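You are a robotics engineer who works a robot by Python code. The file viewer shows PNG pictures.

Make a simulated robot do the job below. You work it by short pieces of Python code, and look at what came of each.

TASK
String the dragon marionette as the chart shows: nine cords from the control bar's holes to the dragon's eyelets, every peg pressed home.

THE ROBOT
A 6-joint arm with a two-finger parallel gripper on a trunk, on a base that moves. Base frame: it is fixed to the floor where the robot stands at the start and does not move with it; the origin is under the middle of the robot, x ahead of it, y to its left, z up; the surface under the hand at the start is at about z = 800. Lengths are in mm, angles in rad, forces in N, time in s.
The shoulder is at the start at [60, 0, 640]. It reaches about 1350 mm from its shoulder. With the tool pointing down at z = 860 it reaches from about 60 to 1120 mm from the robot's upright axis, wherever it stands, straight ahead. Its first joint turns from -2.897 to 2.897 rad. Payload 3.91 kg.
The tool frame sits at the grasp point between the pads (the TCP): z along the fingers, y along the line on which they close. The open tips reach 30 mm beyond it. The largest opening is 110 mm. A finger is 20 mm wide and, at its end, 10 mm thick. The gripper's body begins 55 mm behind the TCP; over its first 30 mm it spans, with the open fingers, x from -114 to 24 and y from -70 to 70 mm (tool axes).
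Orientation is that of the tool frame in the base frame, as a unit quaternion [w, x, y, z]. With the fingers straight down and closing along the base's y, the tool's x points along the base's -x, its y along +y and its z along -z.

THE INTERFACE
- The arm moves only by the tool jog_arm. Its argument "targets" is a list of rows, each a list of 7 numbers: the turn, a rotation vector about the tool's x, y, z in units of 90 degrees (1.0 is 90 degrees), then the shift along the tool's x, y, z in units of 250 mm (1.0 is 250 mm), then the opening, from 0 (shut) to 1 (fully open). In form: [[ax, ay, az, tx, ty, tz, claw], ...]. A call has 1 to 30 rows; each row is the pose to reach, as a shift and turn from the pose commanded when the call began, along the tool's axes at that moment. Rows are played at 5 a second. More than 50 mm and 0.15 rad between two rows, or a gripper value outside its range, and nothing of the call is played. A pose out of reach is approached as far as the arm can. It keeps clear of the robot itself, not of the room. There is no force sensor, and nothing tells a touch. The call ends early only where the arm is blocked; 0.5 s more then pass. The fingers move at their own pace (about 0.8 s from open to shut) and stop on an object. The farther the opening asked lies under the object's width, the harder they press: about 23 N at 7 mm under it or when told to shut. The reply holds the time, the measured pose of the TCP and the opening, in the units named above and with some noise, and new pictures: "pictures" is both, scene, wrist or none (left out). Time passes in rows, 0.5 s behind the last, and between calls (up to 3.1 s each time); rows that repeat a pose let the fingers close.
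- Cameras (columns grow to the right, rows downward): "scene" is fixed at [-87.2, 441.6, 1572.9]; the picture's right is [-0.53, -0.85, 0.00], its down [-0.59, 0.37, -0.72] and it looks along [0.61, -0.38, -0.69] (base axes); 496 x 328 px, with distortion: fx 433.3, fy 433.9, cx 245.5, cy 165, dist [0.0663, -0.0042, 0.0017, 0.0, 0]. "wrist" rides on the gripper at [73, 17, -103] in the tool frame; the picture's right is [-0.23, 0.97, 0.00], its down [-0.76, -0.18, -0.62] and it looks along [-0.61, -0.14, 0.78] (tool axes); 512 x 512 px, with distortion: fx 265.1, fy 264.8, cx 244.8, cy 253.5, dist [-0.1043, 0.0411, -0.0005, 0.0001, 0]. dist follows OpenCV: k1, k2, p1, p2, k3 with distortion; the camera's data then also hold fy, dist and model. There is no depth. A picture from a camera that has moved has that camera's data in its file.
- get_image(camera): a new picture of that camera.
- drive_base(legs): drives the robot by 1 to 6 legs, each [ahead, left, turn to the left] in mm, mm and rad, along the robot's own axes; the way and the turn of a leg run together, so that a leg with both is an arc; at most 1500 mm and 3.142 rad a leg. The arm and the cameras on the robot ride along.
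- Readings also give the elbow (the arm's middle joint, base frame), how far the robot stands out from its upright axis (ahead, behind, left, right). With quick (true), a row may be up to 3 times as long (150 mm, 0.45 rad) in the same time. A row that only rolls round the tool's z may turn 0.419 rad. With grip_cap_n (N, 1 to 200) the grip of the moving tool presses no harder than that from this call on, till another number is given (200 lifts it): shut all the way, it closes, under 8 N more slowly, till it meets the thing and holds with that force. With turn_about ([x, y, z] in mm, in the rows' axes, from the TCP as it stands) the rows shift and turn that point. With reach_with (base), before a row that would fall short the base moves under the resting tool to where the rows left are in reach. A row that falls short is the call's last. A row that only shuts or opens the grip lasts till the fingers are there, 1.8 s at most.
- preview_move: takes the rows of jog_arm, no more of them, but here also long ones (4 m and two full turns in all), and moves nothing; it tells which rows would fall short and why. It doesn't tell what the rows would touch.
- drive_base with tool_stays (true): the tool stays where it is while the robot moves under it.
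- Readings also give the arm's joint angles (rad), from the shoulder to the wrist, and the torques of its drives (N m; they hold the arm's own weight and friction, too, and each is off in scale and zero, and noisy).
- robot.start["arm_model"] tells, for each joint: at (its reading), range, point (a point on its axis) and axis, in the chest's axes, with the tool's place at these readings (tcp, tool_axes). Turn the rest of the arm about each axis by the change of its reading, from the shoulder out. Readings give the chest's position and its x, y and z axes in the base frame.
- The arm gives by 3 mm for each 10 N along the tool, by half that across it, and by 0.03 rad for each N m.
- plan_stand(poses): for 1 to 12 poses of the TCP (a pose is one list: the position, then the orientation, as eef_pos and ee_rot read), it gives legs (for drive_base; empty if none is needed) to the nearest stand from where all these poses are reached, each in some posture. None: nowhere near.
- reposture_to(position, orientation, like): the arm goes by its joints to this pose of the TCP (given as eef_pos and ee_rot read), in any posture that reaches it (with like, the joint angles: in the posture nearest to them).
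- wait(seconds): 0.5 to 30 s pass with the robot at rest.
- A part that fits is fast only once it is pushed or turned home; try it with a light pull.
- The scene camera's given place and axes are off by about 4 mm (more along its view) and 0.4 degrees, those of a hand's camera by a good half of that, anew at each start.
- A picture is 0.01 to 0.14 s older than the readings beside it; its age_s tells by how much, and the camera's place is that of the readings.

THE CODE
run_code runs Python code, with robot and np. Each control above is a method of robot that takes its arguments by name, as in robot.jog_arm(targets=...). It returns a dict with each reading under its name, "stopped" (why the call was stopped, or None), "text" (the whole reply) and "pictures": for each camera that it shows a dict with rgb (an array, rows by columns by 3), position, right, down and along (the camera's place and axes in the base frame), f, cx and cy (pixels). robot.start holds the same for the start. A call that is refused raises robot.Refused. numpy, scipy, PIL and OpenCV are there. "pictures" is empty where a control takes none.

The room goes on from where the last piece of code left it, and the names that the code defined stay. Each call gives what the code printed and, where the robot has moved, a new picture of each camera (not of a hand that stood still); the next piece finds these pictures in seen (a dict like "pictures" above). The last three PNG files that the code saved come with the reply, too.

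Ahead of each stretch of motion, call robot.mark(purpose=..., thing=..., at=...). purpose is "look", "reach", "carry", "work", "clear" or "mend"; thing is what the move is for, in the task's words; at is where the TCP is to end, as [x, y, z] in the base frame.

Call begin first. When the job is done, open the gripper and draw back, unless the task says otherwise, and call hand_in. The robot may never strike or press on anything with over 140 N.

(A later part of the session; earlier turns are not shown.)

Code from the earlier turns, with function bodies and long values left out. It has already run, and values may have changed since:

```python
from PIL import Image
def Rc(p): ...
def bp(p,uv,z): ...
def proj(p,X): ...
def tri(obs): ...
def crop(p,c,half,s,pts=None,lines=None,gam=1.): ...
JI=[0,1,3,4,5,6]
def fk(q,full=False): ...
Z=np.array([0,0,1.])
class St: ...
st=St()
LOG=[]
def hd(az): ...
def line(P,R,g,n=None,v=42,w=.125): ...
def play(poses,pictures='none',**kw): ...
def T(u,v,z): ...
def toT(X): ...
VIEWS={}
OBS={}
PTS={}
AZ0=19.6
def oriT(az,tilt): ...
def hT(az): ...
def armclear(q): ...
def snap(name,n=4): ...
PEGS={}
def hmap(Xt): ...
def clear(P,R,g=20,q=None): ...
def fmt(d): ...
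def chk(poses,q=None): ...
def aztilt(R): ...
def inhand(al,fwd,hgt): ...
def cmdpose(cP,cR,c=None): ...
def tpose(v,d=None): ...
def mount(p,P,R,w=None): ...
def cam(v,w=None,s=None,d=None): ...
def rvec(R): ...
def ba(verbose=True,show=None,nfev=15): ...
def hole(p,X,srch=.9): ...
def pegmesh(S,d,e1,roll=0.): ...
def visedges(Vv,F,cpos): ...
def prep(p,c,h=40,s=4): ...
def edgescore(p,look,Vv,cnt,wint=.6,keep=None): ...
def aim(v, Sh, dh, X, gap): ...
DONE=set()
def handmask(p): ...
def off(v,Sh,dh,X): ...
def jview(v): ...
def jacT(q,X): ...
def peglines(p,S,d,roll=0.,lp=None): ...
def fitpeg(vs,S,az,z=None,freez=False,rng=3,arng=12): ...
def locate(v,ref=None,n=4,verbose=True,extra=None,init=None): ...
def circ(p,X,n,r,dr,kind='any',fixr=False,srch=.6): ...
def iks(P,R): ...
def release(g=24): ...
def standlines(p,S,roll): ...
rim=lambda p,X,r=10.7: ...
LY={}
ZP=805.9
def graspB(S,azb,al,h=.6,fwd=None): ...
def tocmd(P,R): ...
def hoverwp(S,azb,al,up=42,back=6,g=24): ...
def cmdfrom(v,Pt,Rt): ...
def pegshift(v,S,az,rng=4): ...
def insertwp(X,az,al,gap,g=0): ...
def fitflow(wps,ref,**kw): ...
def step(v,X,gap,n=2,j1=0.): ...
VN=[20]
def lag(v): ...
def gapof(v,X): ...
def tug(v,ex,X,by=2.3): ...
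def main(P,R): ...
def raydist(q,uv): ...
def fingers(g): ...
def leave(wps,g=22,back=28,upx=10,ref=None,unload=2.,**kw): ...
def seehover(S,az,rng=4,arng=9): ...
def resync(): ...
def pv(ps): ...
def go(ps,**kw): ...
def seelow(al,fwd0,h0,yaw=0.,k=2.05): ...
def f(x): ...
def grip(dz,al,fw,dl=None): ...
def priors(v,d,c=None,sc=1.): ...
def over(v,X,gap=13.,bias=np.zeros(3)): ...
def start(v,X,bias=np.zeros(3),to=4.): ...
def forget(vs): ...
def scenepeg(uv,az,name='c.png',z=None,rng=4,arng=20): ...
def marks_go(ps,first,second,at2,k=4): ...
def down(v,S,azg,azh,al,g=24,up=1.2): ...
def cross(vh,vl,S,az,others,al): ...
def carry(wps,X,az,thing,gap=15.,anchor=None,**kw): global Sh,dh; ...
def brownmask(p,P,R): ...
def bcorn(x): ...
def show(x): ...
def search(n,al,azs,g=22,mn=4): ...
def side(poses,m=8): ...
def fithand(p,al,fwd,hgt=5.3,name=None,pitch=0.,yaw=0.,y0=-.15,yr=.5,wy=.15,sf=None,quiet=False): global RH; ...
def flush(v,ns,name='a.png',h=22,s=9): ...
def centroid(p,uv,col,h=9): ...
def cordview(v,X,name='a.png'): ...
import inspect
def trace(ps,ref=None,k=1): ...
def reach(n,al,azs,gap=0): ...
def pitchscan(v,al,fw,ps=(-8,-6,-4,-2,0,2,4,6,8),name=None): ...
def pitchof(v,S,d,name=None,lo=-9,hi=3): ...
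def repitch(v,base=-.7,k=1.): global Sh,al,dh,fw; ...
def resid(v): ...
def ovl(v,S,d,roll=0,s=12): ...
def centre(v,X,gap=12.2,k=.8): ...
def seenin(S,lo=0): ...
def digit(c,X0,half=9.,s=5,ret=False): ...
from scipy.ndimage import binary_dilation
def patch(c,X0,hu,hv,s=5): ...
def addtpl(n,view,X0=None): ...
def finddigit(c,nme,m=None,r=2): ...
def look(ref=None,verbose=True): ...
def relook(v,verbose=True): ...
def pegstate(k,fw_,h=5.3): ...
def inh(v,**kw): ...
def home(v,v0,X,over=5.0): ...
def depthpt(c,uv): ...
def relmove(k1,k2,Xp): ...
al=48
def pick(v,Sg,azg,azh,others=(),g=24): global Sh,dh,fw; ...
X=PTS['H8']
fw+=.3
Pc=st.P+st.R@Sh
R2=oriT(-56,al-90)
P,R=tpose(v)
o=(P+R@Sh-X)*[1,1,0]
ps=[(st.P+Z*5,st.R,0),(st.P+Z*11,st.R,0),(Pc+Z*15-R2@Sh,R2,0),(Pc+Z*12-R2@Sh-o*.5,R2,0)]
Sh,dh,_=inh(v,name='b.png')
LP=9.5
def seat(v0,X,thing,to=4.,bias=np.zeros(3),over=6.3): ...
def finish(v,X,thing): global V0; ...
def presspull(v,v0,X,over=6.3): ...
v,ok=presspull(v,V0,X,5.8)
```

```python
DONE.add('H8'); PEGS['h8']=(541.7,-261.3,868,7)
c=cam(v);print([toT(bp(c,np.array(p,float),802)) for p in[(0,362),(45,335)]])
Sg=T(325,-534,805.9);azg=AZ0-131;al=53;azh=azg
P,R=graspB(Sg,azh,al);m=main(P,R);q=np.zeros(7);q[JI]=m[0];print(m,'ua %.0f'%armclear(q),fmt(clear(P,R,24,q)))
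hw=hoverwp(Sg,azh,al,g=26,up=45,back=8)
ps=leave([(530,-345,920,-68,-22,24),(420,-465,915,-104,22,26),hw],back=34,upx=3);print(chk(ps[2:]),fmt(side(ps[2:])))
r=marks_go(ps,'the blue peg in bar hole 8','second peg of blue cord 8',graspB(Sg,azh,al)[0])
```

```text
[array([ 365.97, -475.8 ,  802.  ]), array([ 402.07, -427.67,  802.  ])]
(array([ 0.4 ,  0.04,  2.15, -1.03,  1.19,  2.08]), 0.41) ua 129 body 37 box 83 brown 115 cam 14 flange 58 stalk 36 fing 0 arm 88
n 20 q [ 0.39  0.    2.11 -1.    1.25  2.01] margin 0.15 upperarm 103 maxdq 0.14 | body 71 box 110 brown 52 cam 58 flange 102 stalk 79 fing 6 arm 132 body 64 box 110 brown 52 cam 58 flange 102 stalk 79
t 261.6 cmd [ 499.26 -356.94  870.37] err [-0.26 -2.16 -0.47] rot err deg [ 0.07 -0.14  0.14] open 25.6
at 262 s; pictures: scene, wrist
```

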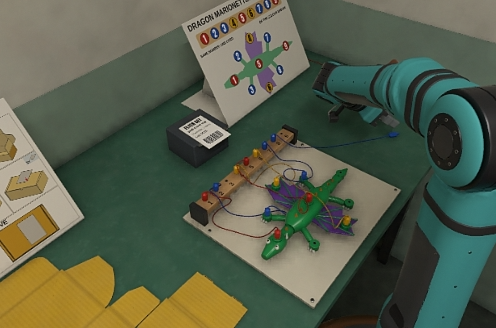

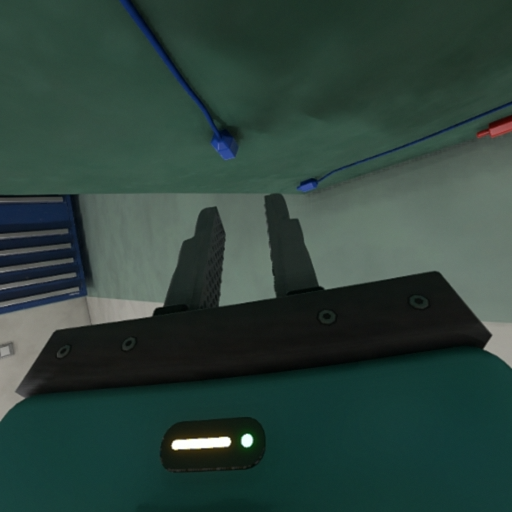

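```python
v=look(verbose=False);c=cam(v);S0_=bp(c,np.array([225,147.]),ZP)+hd(azg)*7
Sg,azg=fitpeg([v],S0_,azg,rng=4,arng=12);print(toT(Sg),azg-AZ0)
S3=bp(c,np.array([308,185.]),ZP)+hT(180)*8;LY['b3n']=fitpeg([v],S3,AZ0+180,rng=6,arng=15);print('b3n',toT(LY['b3n'][0]),LY['b3n'][1]-AZ0)
Image.fromarray(np.hstack([crop(c,proj(c,S_-hd(a_)*6),(22,22),10,lines=peglines(c,S_,hd(a_)),gam=.7)[0] for S_,a_ in((Sg,azg),LY['b3n'])])).save('a.png')
assert np.linalg.norm(toT(Sg)[:2]-[325,-534])<15 and abs(azg-azh)<14
azh=azg;ok=pick(v,Sg,azg,azh);print(ok,st.last['opening'],Sh,dh,fw)
if ok: pitchof('W%d'%(VN[0]-1),Sh,dh)
Image.open('a.png').save('a.png')
```

```text
[ 319.49 -533.91  805.9 ] -130.1612675724652
b3n [ 254.44 -704.4   805.9 ] 178.20926759593013
n 4 q [ 0.41  0.03  2.17 -1.04  1.18  2.07] margin 0.40 upperarm 131 maxdq 0.02 | body 38 box 84 brown 116 cam 15 flange 59 stalk 37 fing 2 arm 89
t 263.2 cmd [ 491.17 -364.51  828.01] err [ 0.03 -2.09 -1.01] rot err deg [ 0.18 -0.03  0.12] open 24.4
in hand: height 4.16 y 0.86 fwd 14.4 roll 3 size 6.84; score 6.25
hand higher than planned by 0.05; fwd est 14.5; mid y 0.86
t 263.9 cmd [ 491.17 -364.51  827.11] err [ 0.43 -1.69 -0.51] rot err deg [0.27 0.03 0.07] open 12.8
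in hand: height 4.53 y 0.01 fwd 14.5 roll 0 size 6.75; score 5.70
True 12.8 [-2.32  0.01 38.82] [-0.6  0.   0.8] 14.463124873978273
W147 pitch -1.0 [11.  7.  5.  5.  6.  6.  6. 11. 14. 10.  3.  4.  7.]
at 264 s; pictures: scene, wrist, c.png, b.png, a.png
```

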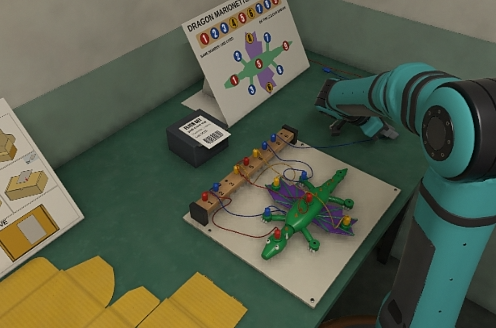

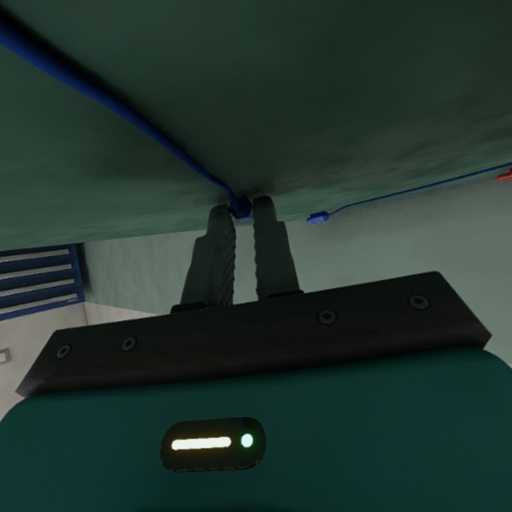

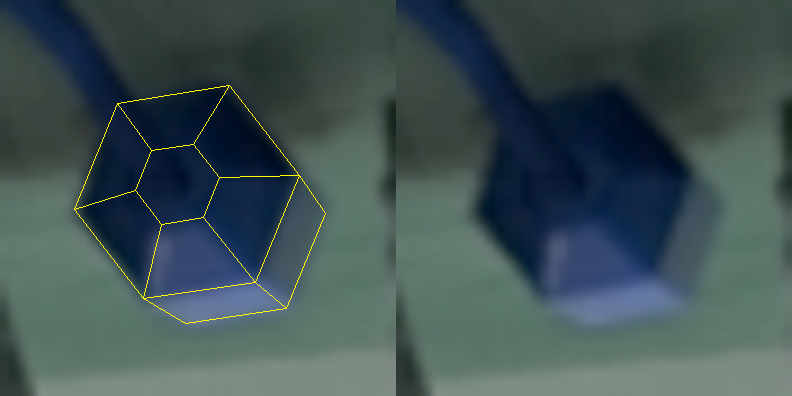

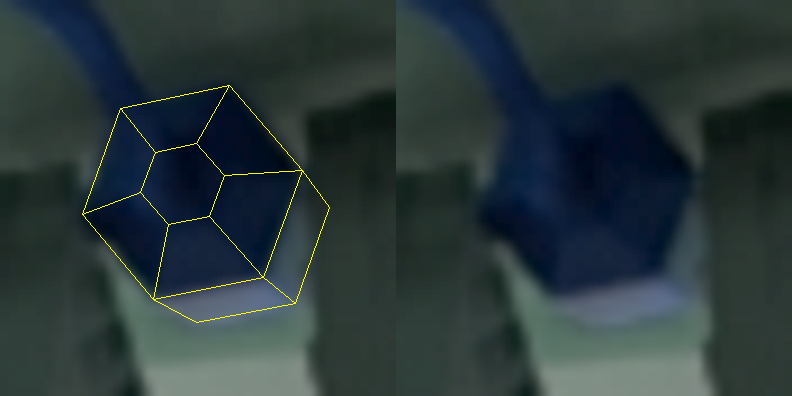

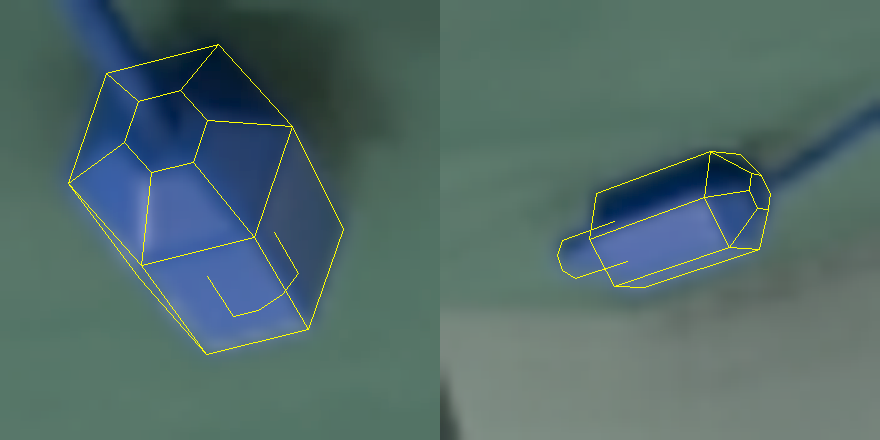

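```python
X=PTS['E8'];reach('E8',53,[-85,-110,-125,-135,-145,-155])
def visible(X,az,gap=15):
    R=oriT(az,al-90);P=X+Z*gap-R@Sh;c=mount(VIEWS[v],P,R);m=handmask(VIEWS['W144']);out=[]
    for n,Xp in PTS.items():
        if n[0] not in 'EHD' or n in DONE: continue
        Xc=(Xp-c['position'])@Rc(c)
        if Xc[2]<30 or np.hypot(*Xc[:2])/Xc[2]>1.5: continue
        uv=proj(c,Xp)
        if uv.min()>10 and uv.max()<502 and not m[int(uv[1]),int(uv[0])]: out.append(n)
    return out
for a in(-85,-110,-125,-135,-145,-155): print(a,visible(X,a))
```

```text
E8 53 -85 (array([ 0.6 , -0.21,  2.27,  0.32,  1.66,  0.48]), 0.3) ua 153 body 50 box 67 brown 17 cam 153 flange 106 stalk 179 fing 2 arm 156
E8 53 -110 (array([ 0.71, -0.29,  2.32,  0.48,  1.56,  0.75]), 0.24) ua 156 body 72 box 67 brown 10 cam 155 flange 109 stalk 179 fing 2 arm 156
E8 53 -125 (array([ 0.77, -0.35,  2.37,  0.56,  1.49,  0.92]), 0.2) ua 158 body 72 box 67 brown 10 cam 155 flange 109 stalk 179 fing 2 arm 149
E8 53 -135 (array([ 0.8 , -0.39,  2.4 ,  0.61,  1.43,  1.03]), 0.17) ua 159 body 72 box 67 brown 14 cam 157 flange 111 stalk 179 fing 2 arm 156
E8 53 -145 (array([ 0.82, -0.44,  2.43,  0.65,  1.36,  1.16]), 0.14) ua 161 body 72 box 67 brown 17 cam 157 flange 115 stalk 179 fing 1 arm 163
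E8 53 -155 (array([ 0.83, -0.49,  2.46,  0.68,  1.29,  1.3 ]), 0.11) ua 163 body 67 box 67 brown 34 cam 157 flange 118 stalk 179 fing -2 arm 178
-85 []
-110 ['E9', 'E3']
-125 ['E9', 'E3']
-135 ['E9', 'E3']
-145 ['E9', 'E3']
-155 ['E9', 'E3']
at 264 s; pictures: none, as the robot has not moved
```

```python
wps=[(322,-518,865,-131,44,0),(288,-370,985,-132,10,0),(280,-235,1000,-134,-20,0),(293,-219,900,-135,-36,0)]
ps=fitflow(wps+[insertwp(X,-135,al,15)],Sh);print(fmt(side(ps)))
v=carry(wps,X,-135,'blue cord 8, to the near hind leg eyelet',anchor=PTS['H8']);pitchof(v,Sh,dh);resid(v)
```

```text
body 55 box 80 brown 24 cam 35 flange 78 stalk 56
n 18 q [ 0.81 -0.4   2.38  0.6   1.45  1.05] margin 0.19 upperarm 133 maxdq 0.14 | body 55 box 80 brown 28 cam 35 flange 78 stalk 56 fing 15 arm 109
farthest from anchor 332
t 268.1 cmd [ 341.65 -127.06  867.85] err [-0.65  0.16  0.85] rot err deg [-0.06  0.09  0.19] open 12.8
W148 E9 rms 0.01 true-cmd [-0.96  0.25 -0.81] [-0.12  0.06  0.12]
in hand: height 4.45 y 0.09 fwd 14.5 roll 0 size 6.92; score 5.40
tip-hole: along hand 0.20, across -0.96; shoulder gap 14.15; lean 0.08 deg
W148 pitch -1.8 [ 1.  1.  2.  3.  5. 10. 18. 24. 22. 13.  5.  4.  6.]
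{'E9': [-0.01, 0.0]}
at 268 s; pictures: scene, wrist, b.png, a.png
```

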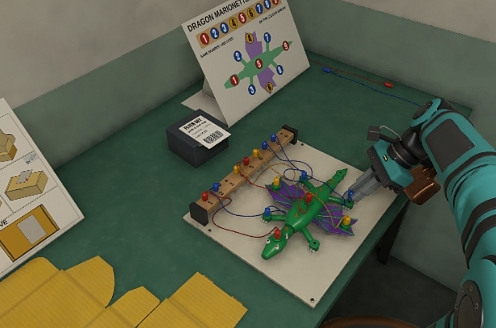

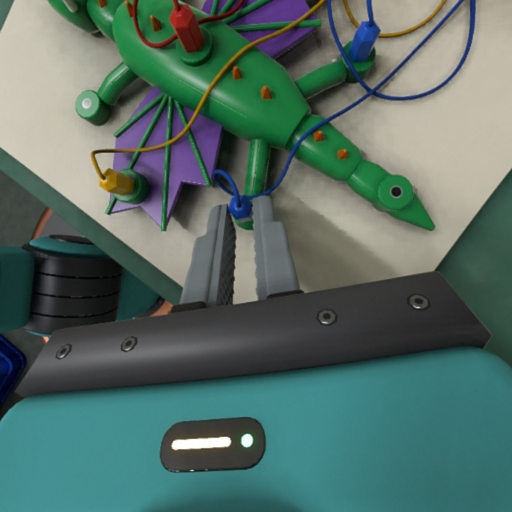

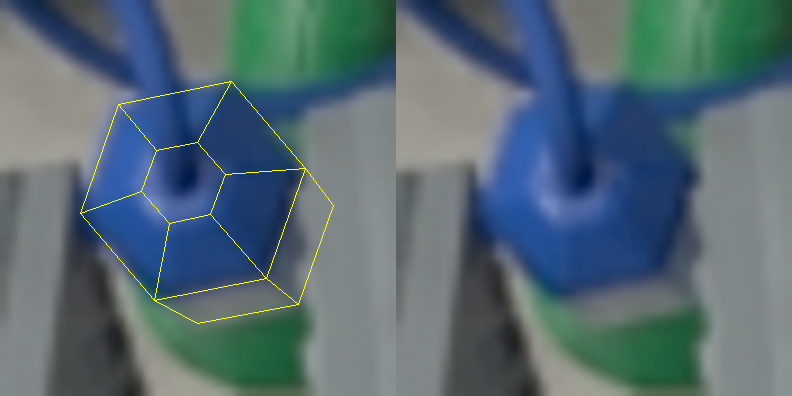

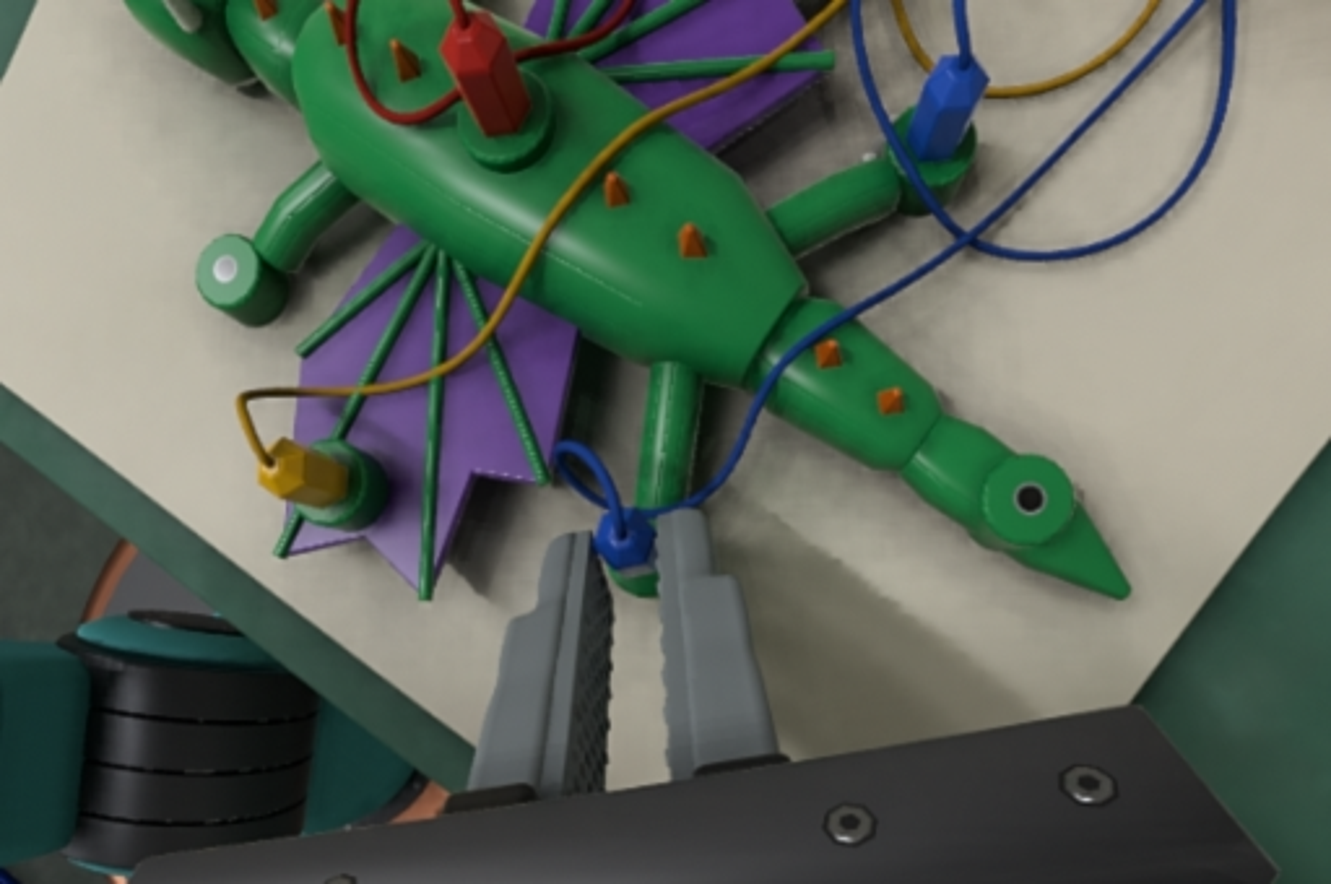

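```python
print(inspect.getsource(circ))
def spike(c,X0,r=9):
    uv=proj(c,X0)
    if uv.min()<r+2 or uv.max()>509-r: return None
    x0,y0=np.round(uv).astype(int);I=c['rgb'][y0-r:y0+r+1,x0-r:x0+r+1].astype(float)+3
    t=(I[...,0]-I[...,1])/(I[...,0]+I[...,1]);w=np.clip((t+.25)/.5,0,1)*((I[...,2]/I[...,1])<.85)
    from scipy.ndimage import label
    lb,n=label(w>.15)
    if n==0: return None
    k=lb[r-2:r+3,r-2:r+3].max()
    if k==0: return None
    m=lb==k
    if m[0].any() or m[-1].any() or m[:,0].any() or m[:,-1].any(): return None
    w=w*binary_dilation(m);yy,xx=np.mgrid[-r:r+1,-r:r+1];return np.array([x0+(w*xx).sum()/w.sum(),y0+(w*yy).sum()/w.sum()])
c=cam(v);c2=cam('W118')
for n,a,b in[('K1',(615,190),(350,378)),('K2',(692,241),(362,466)),('K3',(828,353),(400,622)),('K4',(890,402),(412,691))]:
    PTS[n]=tri([(c,np.array(a)/2.6),(c2,np.array(b)/2.6)])[0]
    L=[k for d,k in seenin(PTS[n],26) if sum(o[0]==k for o in OBS)>=3 and d<215]
    for it in range(2):
        ob=[(k,spike(cam(k),PTS[n])) for k in L];ob=[o for o in ob if o[1] is not None];PTS[n]=tri([(cam(k),uv) for k,uv in ob])[0]
    print(n,toT(PTS[n]),{k:np.round(proj(cam(k),PTS[n])-uv,1).tolist() for k,uv in ob})
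    print('   here',proj(c,PTS[n])-spike(c,PTS[n]))
```

```text
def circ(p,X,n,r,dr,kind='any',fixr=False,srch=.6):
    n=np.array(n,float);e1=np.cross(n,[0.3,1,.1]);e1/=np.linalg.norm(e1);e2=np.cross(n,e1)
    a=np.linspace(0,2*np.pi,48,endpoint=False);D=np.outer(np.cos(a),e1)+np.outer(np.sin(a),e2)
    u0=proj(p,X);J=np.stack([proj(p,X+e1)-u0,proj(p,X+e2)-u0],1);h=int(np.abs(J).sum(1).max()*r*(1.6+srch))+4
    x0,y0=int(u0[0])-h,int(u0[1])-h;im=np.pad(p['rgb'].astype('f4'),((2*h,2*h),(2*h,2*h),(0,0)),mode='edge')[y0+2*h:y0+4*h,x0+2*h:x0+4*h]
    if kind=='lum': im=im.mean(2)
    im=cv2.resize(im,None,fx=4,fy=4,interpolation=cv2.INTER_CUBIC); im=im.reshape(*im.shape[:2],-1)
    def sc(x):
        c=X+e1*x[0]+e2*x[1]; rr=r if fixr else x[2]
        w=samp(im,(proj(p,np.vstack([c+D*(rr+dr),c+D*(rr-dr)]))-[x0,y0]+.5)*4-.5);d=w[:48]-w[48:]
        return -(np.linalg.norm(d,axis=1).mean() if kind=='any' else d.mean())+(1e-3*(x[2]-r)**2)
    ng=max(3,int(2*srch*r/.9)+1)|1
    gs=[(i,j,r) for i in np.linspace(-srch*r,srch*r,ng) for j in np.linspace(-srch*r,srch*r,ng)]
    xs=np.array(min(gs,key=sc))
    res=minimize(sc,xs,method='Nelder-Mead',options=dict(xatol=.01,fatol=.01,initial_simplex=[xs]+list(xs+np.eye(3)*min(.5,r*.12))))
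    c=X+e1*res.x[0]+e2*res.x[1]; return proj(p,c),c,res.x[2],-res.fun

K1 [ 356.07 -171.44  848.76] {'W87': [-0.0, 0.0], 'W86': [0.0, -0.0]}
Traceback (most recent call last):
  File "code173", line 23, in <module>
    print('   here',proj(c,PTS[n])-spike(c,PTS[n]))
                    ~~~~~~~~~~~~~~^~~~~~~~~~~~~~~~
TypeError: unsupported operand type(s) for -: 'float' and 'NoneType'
at 268 s; pictures: none, as the robot has not moved
```

```python
for n in('K1','K2','K3','K4'): PTS.pop(n,None)
def ring(c,X,srch=.4):
    I=c['rgb'].astype('f4');sat=(I.max(2)-I.min(2))
    p=dict(c);p['rgb']=np.repeat(sat[...,None],3,2)
    return circ(p,X,Z,3.9,.6,kind='lum',srch=srch)
for k,n in[('W86','E3'),('W87','E3'),('W118','E3'),('W68','E3'),('W148','E9'),('W148','E3'),('W94','H3'),('W110','H3'),('W77','H3'),('W68','H3')]:
    c=cam(k);uv,Xf,r_,s_=ring(c,PTS[n]);print(k,n,np.round(uv-proj(c,PTS[n]),2),'r %.2f s %.1f'%(r_,s_))
```

```text
W86 E3 [-0.08 -0.03] r 3.68 s 35.8
W87 E3 [ 0.01 -0.03] r 3.66 s 36.9
W118 E3 [ 0.07 -0.1 ] r 3.72 s 33.5
W68 E3 [-0.02 -0.01] r 3.84 s 47.9
W148 E9 [0.02 0.02] r 3.82 s 46.2
W148 E3 [-0.51 -0.12] r 3.83 s 20.9
W94 H3 [ 0.01 -0.11] r 3.81 s 32.3
W110 H3 [-0.08 -0.07] r 3.85 s 31.1
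W77 H3 [0.   0.04] r 3.74 s 30.0
W68 H3 [ 0.03 -0.06] r 3.78 s 33.5
at 268 s; pictures: none, as the robot has not moved
```

```python
def hole(p,X,srch=.9):
    uv,c,r_,s_=circ(p,X,Z,2.9,.55,kind='lum',srch=srch)
    if abs(r_-2.82)<.22 and s_>18: return uv,c,r_,s_
    uv2,c2,r2,s2=ring(p,X,srch*.8)
    if abs(r2-3.78)<.2 and s2>15: return uv2,c2,2.82,19.
    return uv,c,r_,s_
relook(v);off(v,Sh,dh,X)
v,ok=finish(v,X,'blue peg of cord 8 into the near hind leg eyelet')
```

```text
W148 E9 E3 rms 0.01 true-cmd [-0.82  0.22 -1.14] [-0.12  0.06  0.12]
tip-hole: along hand 0.16, across -0.82; shoulder gap 13.81; lean 0.08 deg
step [ 0.8  -0.21 -9.81] dq [ -1.32   8.17  13.65   2.   -18.65 -11.48]
t 269.4 cmd [ 342.45 -127.27  858.04] err [ 0.15 -0.13  1.76] rot err deg [ 0.09 -0.07  0.06] open 12.8
W149 E9 E3 rms 0.00 true-cmd [-0.19  0.18  0.67] [ 0.01 -0.04  0.14]
tip-hole: along hand -0.36, across 0.59; shoulder gap 5.87; lean 0.11 deg
extra lag 1.87 [-0.36, 0.03, -0.96, -17.76, 0.19, -0.2, -0.3]
in hand: height 4.34 y 0.11 fwd 14.5 roll -0 size 6.93; score 5.02
t 270.3 cmd [ 342.45 -127.27  847.74] err [0.05 0.87 5.26] rot err deg [ 0.37 -0.24  0.38] open 12.8
W150 E9 E3 rms 0.02 true-cmd [-0.43  0.01  3.89] [ 0.3  -0.21  0.24]
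tip-hole: along hand -0.36, across 0.42; shoulder gap -1.08; lean 0.44 deg
pressed: extra lag 5.22 [-0.93, 3.19, -1.03, -13.62, -0.65, -1.47, -0.2]
in hand: height 4.35 y -0.12 fwd 14.5 roll -0 size 6.98; score 5.22
t 271.1 cmd [ 342.45 -127.27  855.96] err [ 0.45 -0.23 -1.96] rot err deg [-0.08  0.34  0.26] open 12.8
W151 E9 E3 rms 0.01 true-cmd [-0.19  0.38 -3.77] [-0.24  0.24  0.22]
pull: hand rose 0.31 of 3.0 [-1.1, -2.72, -0.96, -23.47, 1.35, 0.61, -0.23]
lag in pull -2.69; dense rise 0.27
PULL FREED IT
CHECK
at 271 s; pictures: scene, wrist, b.png
```

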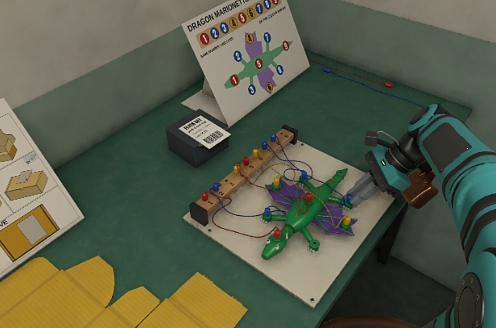

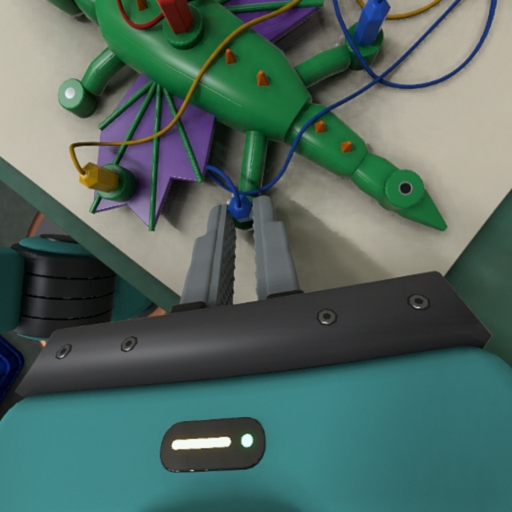

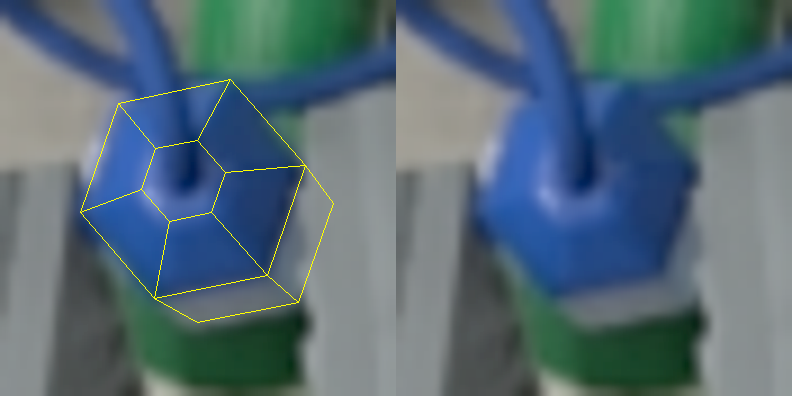

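```python
vp='W150';r=play([(st.P+Z*1.5,st.R,0)]*2);v=look();forget([v]);off(v,Sh,dh,X);print('dense rise since the press',relmove(vp,v,X)[0],'lag',(lag(v)-lag(V0))[2],r['joint torques']);inh(v,name='b.png')
```

```text
t 271.7 cmd [ 342.45 -127.27  857.46] err [ 0.95  0.37 -1.86] rot err deg [-0.11  0.32  0.35] open 12.8
W152 E9 E3 rms 0.02 true-cmd [-0.12  0.38 -3.31] [-0.26  0.31  0.22]
tip-hole: along hand -0.28, across 0.39; shoulder gap 1.16; lean 0.36 deg
dense rise since the press [-0.03  0.04  2.05] lag -2.255660393856033 [-0.31, -2.56, -0.86, -23.2, 1.51, 0.54, -0.21]
in hand: height 4.39 y -0.02 fwd 14.5 roll -1 size 6.93; score 5.31
at 272 s; pictures: scene, wrist, b.png
```

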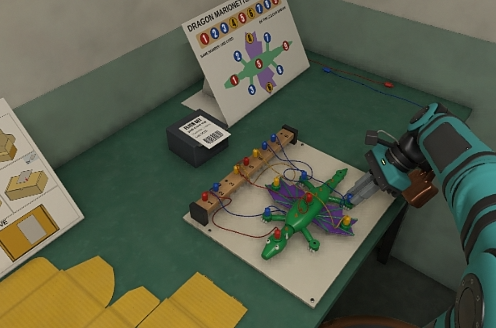

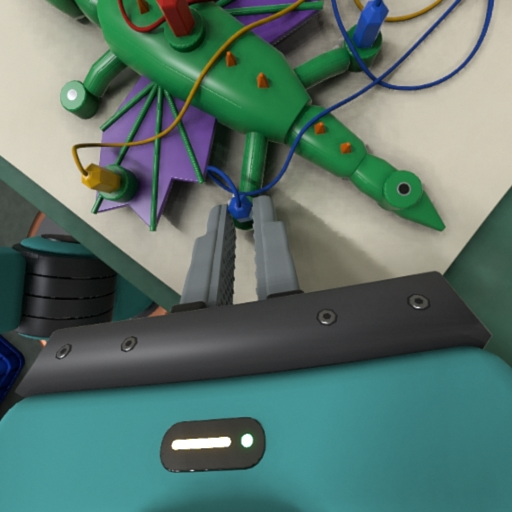

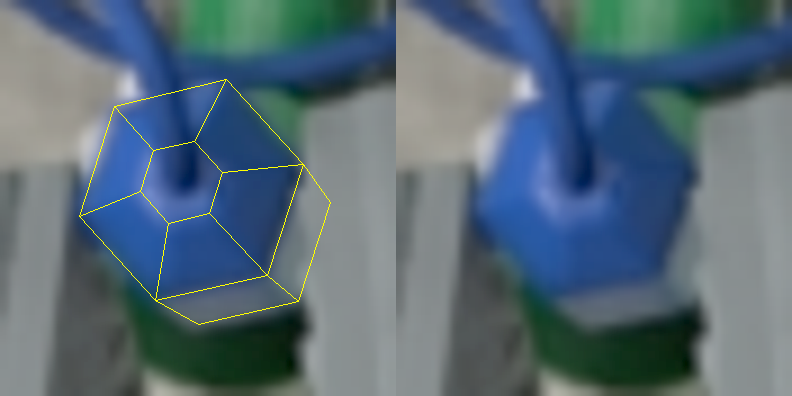

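```python
def rep(v,r,tag=''):
    print(tag,'gap %.2f'%gapof(v,X),'abs lag %.2f'%lag(v)[2],'tq',[r['joint torques'][i] for i in(1,3,5)])
robot.mark(purpose='work',thing='blue peg of cord 8: the pull freed it, lift it clear of the near hind leg eyelet',at=(st.P+Z*12).tolist())
r=go(line(st.P+Z*12,st.R,0,n=3));v=look();off(v,Sh,dh,X);rep(v,r,'free, after going up');inh(v,name='b.png');pitchof(v,Sh,dh);cordview(v,X,'c.png')
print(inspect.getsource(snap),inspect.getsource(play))
```

```text
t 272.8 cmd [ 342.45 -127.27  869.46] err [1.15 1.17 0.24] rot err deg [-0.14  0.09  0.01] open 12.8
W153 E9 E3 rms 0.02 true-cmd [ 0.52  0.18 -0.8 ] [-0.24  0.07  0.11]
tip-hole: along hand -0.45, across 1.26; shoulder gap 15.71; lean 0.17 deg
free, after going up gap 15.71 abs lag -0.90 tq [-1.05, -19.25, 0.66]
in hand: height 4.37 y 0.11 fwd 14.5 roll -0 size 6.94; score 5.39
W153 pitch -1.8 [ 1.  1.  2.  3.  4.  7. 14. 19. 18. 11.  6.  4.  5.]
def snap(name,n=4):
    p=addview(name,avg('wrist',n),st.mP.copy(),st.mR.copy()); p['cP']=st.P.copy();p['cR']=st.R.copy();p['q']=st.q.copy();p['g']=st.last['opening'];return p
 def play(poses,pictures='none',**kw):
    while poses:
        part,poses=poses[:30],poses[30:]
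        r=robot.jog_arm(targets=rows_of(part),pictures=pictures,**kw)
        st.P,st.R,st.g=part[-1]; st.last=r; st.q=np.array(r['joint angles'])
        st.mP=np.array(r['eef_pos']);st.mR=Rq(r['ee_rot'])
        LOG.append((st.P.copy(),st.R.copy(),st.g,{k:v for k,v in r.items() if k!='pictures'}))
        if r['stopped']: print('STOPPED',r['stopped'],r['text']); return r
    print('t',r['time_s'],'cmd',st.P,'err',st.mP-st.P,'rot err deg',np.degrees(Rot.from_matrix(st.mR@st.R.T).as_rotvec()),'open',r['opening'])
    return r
at 273 s; pictures: scene, wrist, b.png, c.png
```

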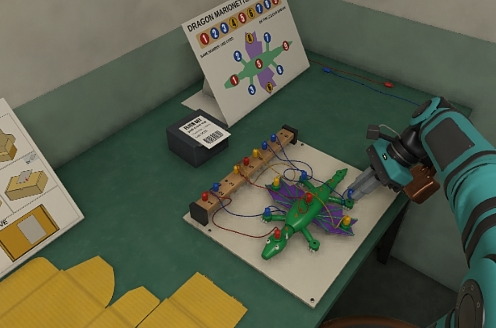

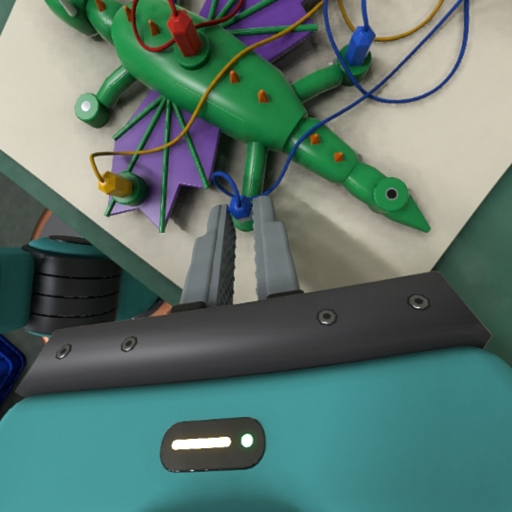

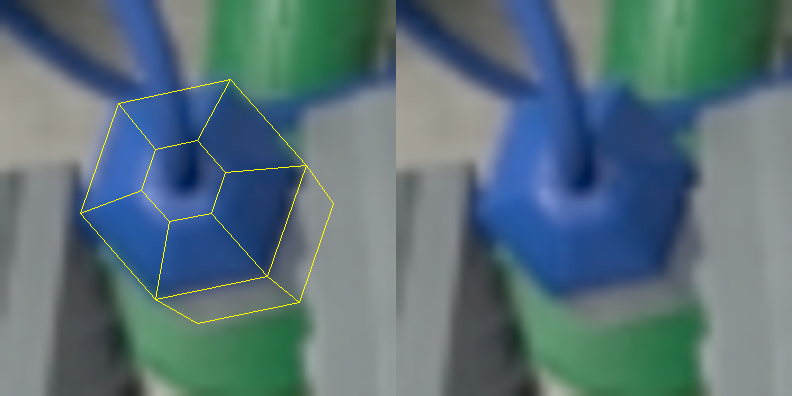

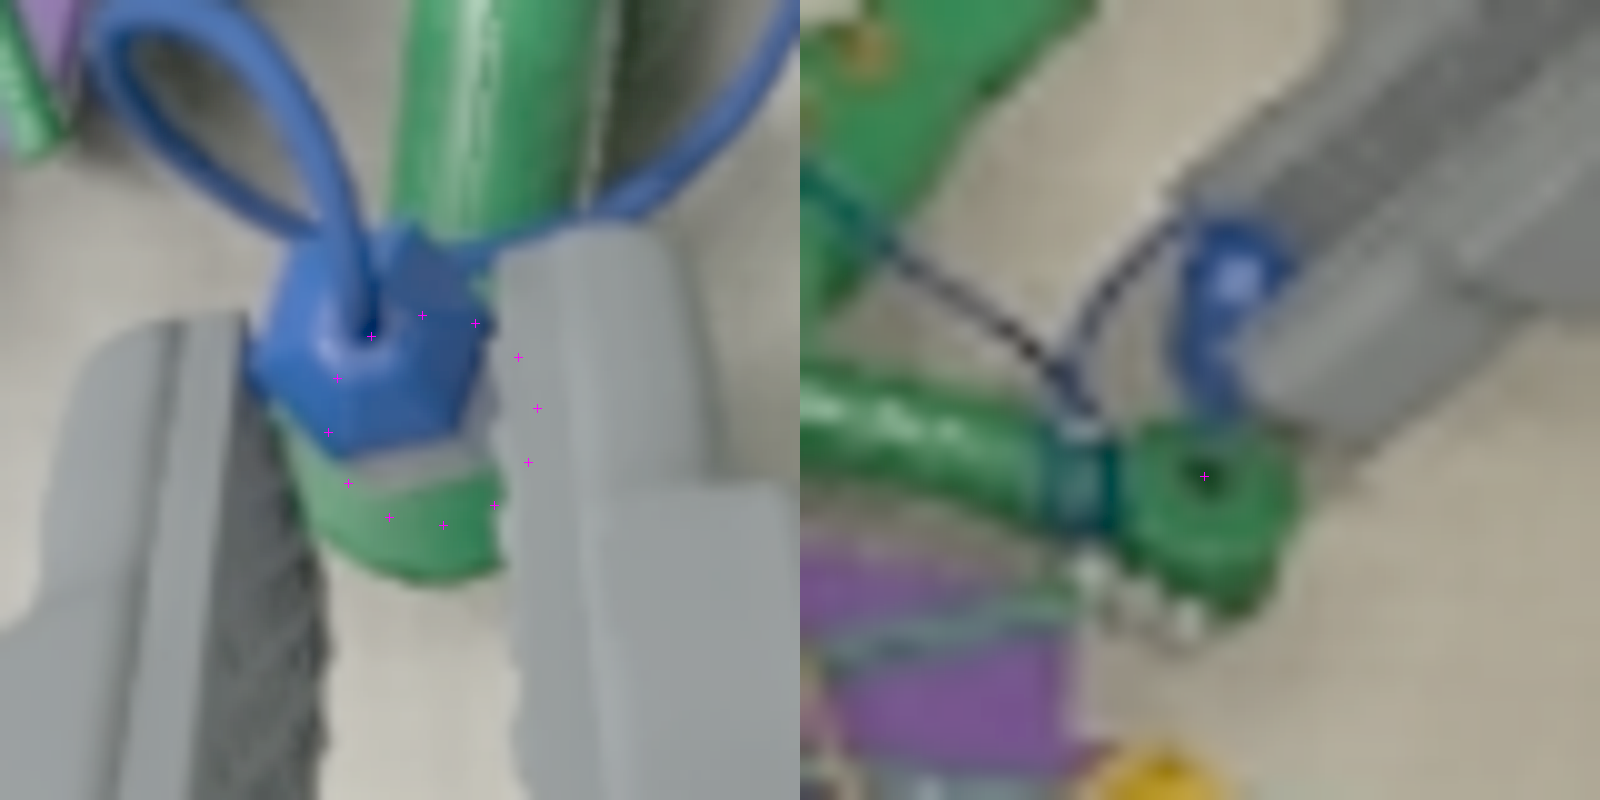

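```python
def logof(k):
    p=VIEWS[k];c=[l for l in LOG if np.allclose(l[0],p['cP'],atol=1e-6) and abs(l[3]['opening']-p['g'])<1e-6];return c[-1][3] if c else None
def jz(q,Pp):
    out=[]
    P,R=fk(q)[:2];r=R.T@(Pp-P)
    for j in JI:
        q2=q.copy();q2[j]+=1e-4;P2,R2=fk(q2)[:2];out.append((P2+R2@r-Pp)/1e-4/1000)
    return np.array(out)
SEQ={'E4':range(8,14),'H4':range(18,23),'E1':range(26,31),'H1':range(34,39),'H5':range(42,47),'E5':range(51,56),'H2':range(60,65),'E2':range(68,74),'H6':range(78,83),'E6':range(86,91),
     'H7':list(range(94,102))+list(range(107,115)),'E7':range(120,125),'H8':range(133,145),'E8':range(148,154)}
sv=set(DONE)
for n,rg in SEQ.items():
    print(n);ref=None
    for i in rg:
        k='W%d'%i;l=logof(k)
        if l is None or VIEWS[k]['g']>14: continue
        if i<86:
            DONE.clear();DONE.add(n);relook(k,False)
            if i>=rg[-3]: forget([k])
        P,R=tpose(k);cP,cR=cmdpose(VIEWS[k]['cP'],VIEWS[k]['cR']);az=aztilt(R)[0];pt=np.array([-3,0,38.])
        lg=(P+R@pt)-(cP+cR@pt);tl=np.degrees(rvec(R@cR.T))@hT(az+90);tq=np.array(l['joint torques'])[JI];J=jz(VIEWS[k]['q'],P+R@pt)
        if ref is None: ref=tq
        print('  ',k,'z %.1f'%((P+R@pt-PTS[n])[2]),'lag %.2f'%lg[2],'lat %.1f %.1f'%(lg@hT(az),lg@hT(az+90)),'tilt %.2f'%tl,'F by J2,J4,J6',np.round(-(tq-ref)[[1,2,4]]/J[[1,2,4],2],1))
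DONE.clear();DONE.update(sv)
```

```text
E4
   W8 z 9.6 lag 0.42 lat 1.6 0.4 tilt 0.12 F by J2,J4,J6 [ 0.  0. -0.]
   W9 z 6.0 lag 2.35 lat 2.0 0.9 tilt 0.36 F by J2,J4,J6 [ 6.   8.7 -9.6]
   W10 z 2.0 lag 1.76 lat 1.6 0.9 tilt 0.18 F by J2,J4,J6 [  6.1   7.3 -12.4]
   W11 z -0.0 lag 6.45 lat 1.5 0.5 tilt 0.77 F by J2,J4,J6 [16.1 18.1 17.6]
   W12 z -1.7 lag 7.32 lat 1.5 0.3 tilt 0.97 F by J2,J4,J6 [18.8 24.  28.8]
   W13 z -1.7 lag -2.17 lat 1.5 0.3 tilt 0.10 F by J2,J4,J6 [-4.5 -5.5  2.1]
H4
   W18 z 16.0 lag -1.54 lat -1.3 2.4 tilt 0.18 F by J2,J4,J6 [ 0.  0. -0.]
   W19 z 13.4 lag -0.67 lat -0.4 2.3 tilt 0.17 F by J2,J4,J6 [ 0.6 -0.8  0.3]
   W20 z 6.7 lag 1.03 lat -0.0 1.9 tilt 0.30 F by J2,J4,J6 [3.6 5.6 1.5]
   W21 z 0.2 lag 3.52 lat -0.1 2.2 tilt 0.66 F by J2,J4,J6 [13.5 14.1 15. ]
   W22 z 0.4 lag -2.76 lat -0.2 2.2 tilt 0.14 F by J2,J4,J6 [-2.1 -3.2 -4.3]
E1
   W26 z 27.3 lag -1.06 lat 2.4 -0.6 tilt -0.28 F by J2,J4,J6 [ 0.  0. -0.]
   W27 z 16.3 lag 0.07 lat 1.2 -0.7 tilt -0.30 F by J2,J4,J6 [3.1 0.4 1.6]
   W28 z 8.4 lag 2.78 lat 1.3 0.0 tilt -0.09 F by J2,J4,J6 [10.4  5.9 14. ]
   W29 z 1.9 lag 5.26 lat 1.8 -0.3 tilt 0.44 F by J2,J4,J6 [17.8 20.4 16. ]
   W30 z 1.8 lag -2.55 lat 1.8 -0.3 tilt -0.36 F by J2,J4,J6 [-2.9 -2.8 -8.2]
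H1
   W34 z 18.0 lag 1.55 lat 1.0 1.0 tilt -0.03 F by J2,J4,J6 [ 0.  0. -0.]
   W35 z 12.6 lag 1.07 lat 1.1 0.4 tilt -0.07 F by J2,J4,J6 [-3.  -0.1 -1.2]
   W36 z 6.9 lag 3.03 lat 0.3 -0.2 tilt 0.08 F by J2,J4,J6 [4.7 8.6 8.6]
   W37 z 1.3 lag 6.47 lat 1.0 0.1 tilt 0.68 F by J2,J4,J6 [17.3 18.1 28.6]
   W38 z 1.3 lag -1.53 lat 1.1 0.3 tilt -0.12 F by J2,J4,J6 [-4.7 -0.6 -3.7]
H5
   W42 z 17.0 lag 0.35 lat 0.8 1.5 tilt 0.05 F by J2,J4,J6 [ 0.  0. -0.]
   W43 z 13.1 lag 0.68 lat 0.3 0.3 tilt 0.09 F by J2,J4,J6 [-0.2  1.6  1.2]
   W44 z 6.9 lag 2.97 lat 0.7 0.5 tilt 0.31 F by J2,J4,J6 [ -3.6   2.  -11.9]
   W45 z 1.9 lag 6.99 lat 0.6 0.6 tilt 0.45 F by J2,J4,J6 [13.7 23.  12.3]
   W46 z 2.0 lag -1.91 lat 0.6 0.6 tilt -0.00 F by J2,J4,J6 [ -3.6   2.  -12. ]
E5
   W51 z 16.9 lag 0.96 lat 1.6 0.9 tilt -0.14 F by J2,J4,J6 [ 0.  0. -0.]
   W52 z 12.4 lag 0.74 lat 0.6 0.4 tilt -0.13 F by J2,J4,J6 [-1.4  0.5  1.2]
   W53 z 6.8 lag 3.22 lat 0.7 0.6 tilt 0.06 F by J2,J4,J6 [5.5 6.8 9.7]
   W54 z 1.6 lag 7.04 lat 1.0 0.8 tilt 0.58 F by J2,J4,J6 [13.1 17.1 20.4]
   W55 z 1.6 lag -1.77 lat 1.0 0.9 tilt -0.27 F by J2,J4,J6 [-3.3 -2.9 -4.3]
H2
   W60 z 16.0 lag 0.19 lat 1.6 -0.6 tilt -0.17 F by J2,J4,J6 [ 0.  0. -0.]
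   W61 z 12.0 lag 0.09 lat 1.4 -0.4 tilt -0.20 F by J2,J4,J6 [0.7 0.  0.1]
   W62 z 5.5 lag 1.76 lat 0.7 -0.3 tilt 0.09 F by J2,J4,J6 [ 8.1 11.1  6.9]
   W63 z -0.5 lag 4.78 lat 1.7 -0.2 tilt 0.55 F by J2,J4,J6 [15.8 17.3 19.8]
   W64 z -0.5 lag -2.45 lat 1.6 -0.2 tilt -0.35 F by J2,J4,J6 [ -6.4  -2.7 -11.8]
E2
   W68 z 15.9 lag -0.12 lat -0.6 -0.4 tilt 0.02 F by J2,J4,J6 [ 0.  0. -0.]
   W69 z 12.6 lag -0.01 lat -1.0 -0.1 tilt 0.04 F by J2,J4,J6 [ 2.9 -2.1  0.2]
   W70 z 6.6 lag 2.25 lat -0.2 -0.5 tilt 0.27 F by J2,J4,J6 [ 5.   4.3 13.9]
   W71 z -1.8 lag 2.92 lat -1.1 -0.4 tilt 0.46 F by J2,J4,J6 [10.4  5.9 28.7]
   W72 z -1.9 lag 5.80 lat -1.1 -0.4 tilt 0.89 F by J2,J4,J6 [19.5 15.  44.7]
   W73 z -2.5 lag -3.25 lat -0.9 -0.3 tilt -0.07 F by J2,J4,J6 [-7.4 -8.2  3.5]
H6
   W78 z 12.9 lag -0.22 lat 0.1 -0.7 tilt 0.06 F by J2,J4,J6 [ 0.  0. -0.]
   W79 z 12.6 lag 0.05 lat -0.2 -0.9 tilt 0.05 F by J2,J4,J6 [-0.3 -0.2  0.6]
   W80 z 5.7 lag 1.38 lat -0.1 -0.7 tilt 0.29 F by J2,J4,J6 [3.9 3.9 5.7]
   W81 z -0.3 lag 4.36 lat -0.0 -0.7 tilt 0.58 F by J2,J4,J6 [11.3  5.7 16.7]
   W82 z -0.2 lag -2.39 lat -0.0 -0.7 tilt 0.21 F by J2,J4,J6 [-4.7 -9.1 -1.8]
E6
   W86 z 16.4 lag 0.64 lat 1.1 1.8 tilt -0.19 F by J2,J4,J6 [ 0.  0. -0.]
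   W87 z 14.0 lag 1.19 lat 0.2 2.0 tilt -0.17 F by J2,J4,J6 [-1.6  0.4  0.4]
   W88 z 5.8 lag 1.68 lat 0.6 1.9 tilt -0.01 F by J2,J4,J6 [ 1.   6.5 -0.9]
   W89 z -1.1 lag 4.61 lat 0.3 1.8 tilt 0.43 F by J2,J4,J6 [13.4 14.1 19. ]
   W90 z -1.1 lag -1.40 lat 0.3 1.8 tilt -0.01 F by J2,J4,J6 [ -3.6   0.5 -13.2]
H7
   W94 z 16.4 lag -0.32 lat -0.9 0.3 tilt 0.05 F by J2,J4,J6 [ 0.  0. -0.]
   W95 z 6.7 lag 0.73 lat -1.1 0.1 tilt 0.29 F by J2,J4,J6 [3.4 4.  3.4]
   W96 z 0.2 lag 3.96 lat -0.7 0.2 tilt 0.56 F by J2,J4,J6 [11.6  7.4 15.9]
   W97 z 1.0 lag -2.05 lat -0.5 0.2 tilt -0.04 F by J2,J4,J6 [-6.4 -9.1 -7.2]
   W98 z 1.3 lag -3.07 lat -0.6 0.2 tilt -0.04 F by J2,J4,J6 [-8.  -9.9 -8. ]
   W99 z 2.4 lag 1.02 lat -0.5 0.2 tilt 0.03 F by J2,J4,J6 [-0.7 -1.9 -1.2]
   W100 z 0.2 lag 5.96 lat -0.4 0.2 tilt 0.62 F by J2,J4,J6 [16.7 14.4 21.2]
   W101 z 0.7 lag -2.32 lat -0.3 0.2 tilt -0.06 F by J2,J4,J6 [-7.1 -9.5 -7.3]
   W107 z 2.5 lag -1.06 lat 1.3 -0.7 tilt -0.21 F by J2,J4,J6 [-1.5 -3.5 -2.2]
   W108 z 2.2 lag 5.15 lat 1.0 -0.3 tilt 0.16 F by J2,J4,J6 [15.3 15.  19.4]
   W109 z 3.8 lag -2.14 lat 0.9 -0.3 tilt -0.51 F by J2,J4,J6 [ -8.3  -5.2 -12.5]
   W110 z 21.8 lag -0.11 lat -0.9 -0.2 tilt 0.05 F by J2,J4,J6 [-0.3 -0.5 -1.2]
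   W111 z 15.5 lag 0.72 lat -0.7 0.3 tilt 0.10 F by J2,J4,J6 [-0.6  0.  -0.3]
   W112 z 7.6 lag 1.82 lat -0.7 0.3 tilt 0.29 F by J2,J4,J6 [5.4 6.1 5.2]
   W113 z 2.2 lag 6.67 lat -0.6 0.4 tilt 0.77 F by J2,J4,J6 [20.5 16.6 27. ]
   W114 z 2.2 lag -1.98 lat -0.6 0.5 tilt 0.42 F by J2,J4,J6 [-0.6 -5.9  4.1]
E7
   W120 z 12.7 lag 0.35 lat 0.6 0.1 tilt -0.17 F by J2,J4,J6 [ 0.  0. -0.]
   W121 z 12.9 lag 0.78 lat 0.7 -0.5 tilt -0.19 F by J2,J4,J6 [ 2.4 -0.7 -1.9]
   W122 z 5.3 lag 1.85 lat 1.2 -0.5 tilt 0.09 F by J2,J4,J6 [7.1 7.6 8.2]
   W123 z -1.4 lag 5.43 lat 1.2 -0.5 tilt 0.63 F by J2,J4,J6 [18.6 16.1 28.6]
   W124 z -1.4 lag -2.14 lat 1.2 -0.5 tilt -0.30 F by J2,J4,J6 [-4.2 -8.7 -4.7]
H8
   W133 z 6.7 lag -0.21 lat 0.9 0.5 tilt -0.05 F by J2,J4,J6 [ 0.  0. -0.]
   W134 z 0.2 lag 1.47 lat 0.4 0.4 tilt 0.07 F by J2,J4,J6 [5.2 8.2 1.4]
   W136 z 6.5 lag -0.02 lat 0.3 1.4 tilt 0.15 F by J2,J4,J6 [-2.2 -0.8 -3.9]
   W137 z 1.6 lag 6.10 lat 0.1 1.0 tilt 0.44 F by J2,J4,J6 [14.8 14.2 15.9]
   W138 z 3.2 lag -1.41 lat 0.1 0.9 tilt -0.18 F by J2,J4,J6 [ -6.9  -4.9 -12.3]
   W139 z 15.7 lag -0.61 lat -0.1 -0.3 tilt 0.03 F by J2,J4,J6 [2.1 0.1 0.9]
   W140 z 14.0 lag 0.08 lat -1.1 0.2 tilt 0.05 F by J2,J4,J6 [2.6 0.1 1. ]
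   W141 z 12.1 lag -0.14 lat -0.3 -0.0 tilt 0.02 F by J2,J4,J6 [ 2.7 -1.5  1.5]
   W142 z 7.6 lag 2.20 lat 0.3 -0.3 tilt 0.12 F by J2,J4,J6 [6.3 3.8 3.7]
   W143 z 1.0 lag 5.35 lat 0.2 -0.0 tilt 0.28 F by J2,J4,J6 [16.3 14.3 17.6]
   W144 z 1.0 lag -3.11 lat 0.1 0.1 tilt -0.21 F by J2,J4,J6 [ -3.5  -3.7 -11.9]
E8
   W148 z 14.1 lag -1.19 lat 0.2 -0.9 tilt -0.14 F by J2,J4,J6 [ 0.  0. -0.]
   W149 z 6.1 lag 0.68 lat -0.1 -0.3 tilt 0.03 F by J2,J4,J6 [ 4.2  1.1 11.4]
   W150 z -0.8 lag 4.02 lat -0.0 -0.4 tilt 0.36 F by J2,J4,J6 [15.2  9.9 29.3]
   W151 z -0.5 lag -3.88 lat -0.1 -0.5 tilt -0.31 F by J2,J4,J6 [ -5.4 -11.   -0.6]
   W152 z 1.4 lag -3.44 lat -0.1 -0.4 tilt -0.37 F by J2,J4,J6 [ -4.9 -10.4   0.4]
   W153 z 16.0 lag -0.89 lat -0.2 0.4 tilt -0.25 F by J2,J4,J6 [ 0.4 -2.  -1.4]
at 273 s; pictures: none, as the robot has not moved
```

```python
v,o=centre(v,X,11.5);V0=v
if o>1.0: v,o=centre(v,X,10.8);V0=v
robot.mark(purpose='work',thing='blue peg of cord 8 into the near hind leg eyelet, second press',at=(st.P-Z*gapof(v,X)).tolist())
TQ0=np.array(st.last['joint torques'])[JI]
def force(r=None):
    r=r or st.last;P,R=st.P,st.R;J=jz(st.q,P+R@Sh);return np.round(-(np.array(r['joint torques'])[JI]-TQ0)[[1,2,4]]/J[[1,2,4],2],1)
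v=start(v,X);forget([v]);print('F',force())
```

```text
step [-1.34  0.13 -4.21] dq [ 2.61  0.74  7.6  -0.24 -5.51 -6.76]
t 273.5 cmd [ 341.38 -127.16  865.24] err [2.62 0.46 0.76] rot err deg [-0.14  0.09  0.01] open 12.8
W154 E9 E3 rms 0.02 true-cmd [ 1.58 -0.76  0.23] [-0.2   0.04  0.11]
tip-hole: along hand 0.27, across 1.61; shoulder gap 12.55; lean 0.12 deg
step [-1.34  0.93 -1.75] dq [ 0.98 -1.96  4.63 -0.11 -1.67 -2.28]
t 274.2 cmd [ 340.31 -126.42  863.49] err [2.39 0.32 1.41] rot err deg [-0.08 -0.01 -0.01] open 12.8
W155 E9 E3 rms 0.03 true-cmd [ 0.94  0.08 -0.04] [-0.17 -0.    0.09]
tip-hole: along hand -0.47, across -0.59; shoulder gap 10.55; lean 0.07 deg
step [ 0.33 -0.67 -6.55] dq [  0.67   6.04   8.78   0.89 -11.85  -8.99]
t 275.2 cmd [ 340.64 -127.09  856.95] err [ 1.56 -0.41  2.75] rot err deg [0.   0.   0.17] open 12.8
W156 E9 E3 rms 0.01 true-cmd [ 1.13 -0.36  1.54] [-0.08 -0.01  0.16]
tip-hole: along hand 0.25, across 0.31; shoulder gap 5.62; lean 0.01 deg
extra lag 1.62 [-0.11, -0.43, -0.97, -17.14, 0.49, 0.02, -0.23]
F [2.2 3.3 6.5]
at 275 s; pictures: scene, wrist
```

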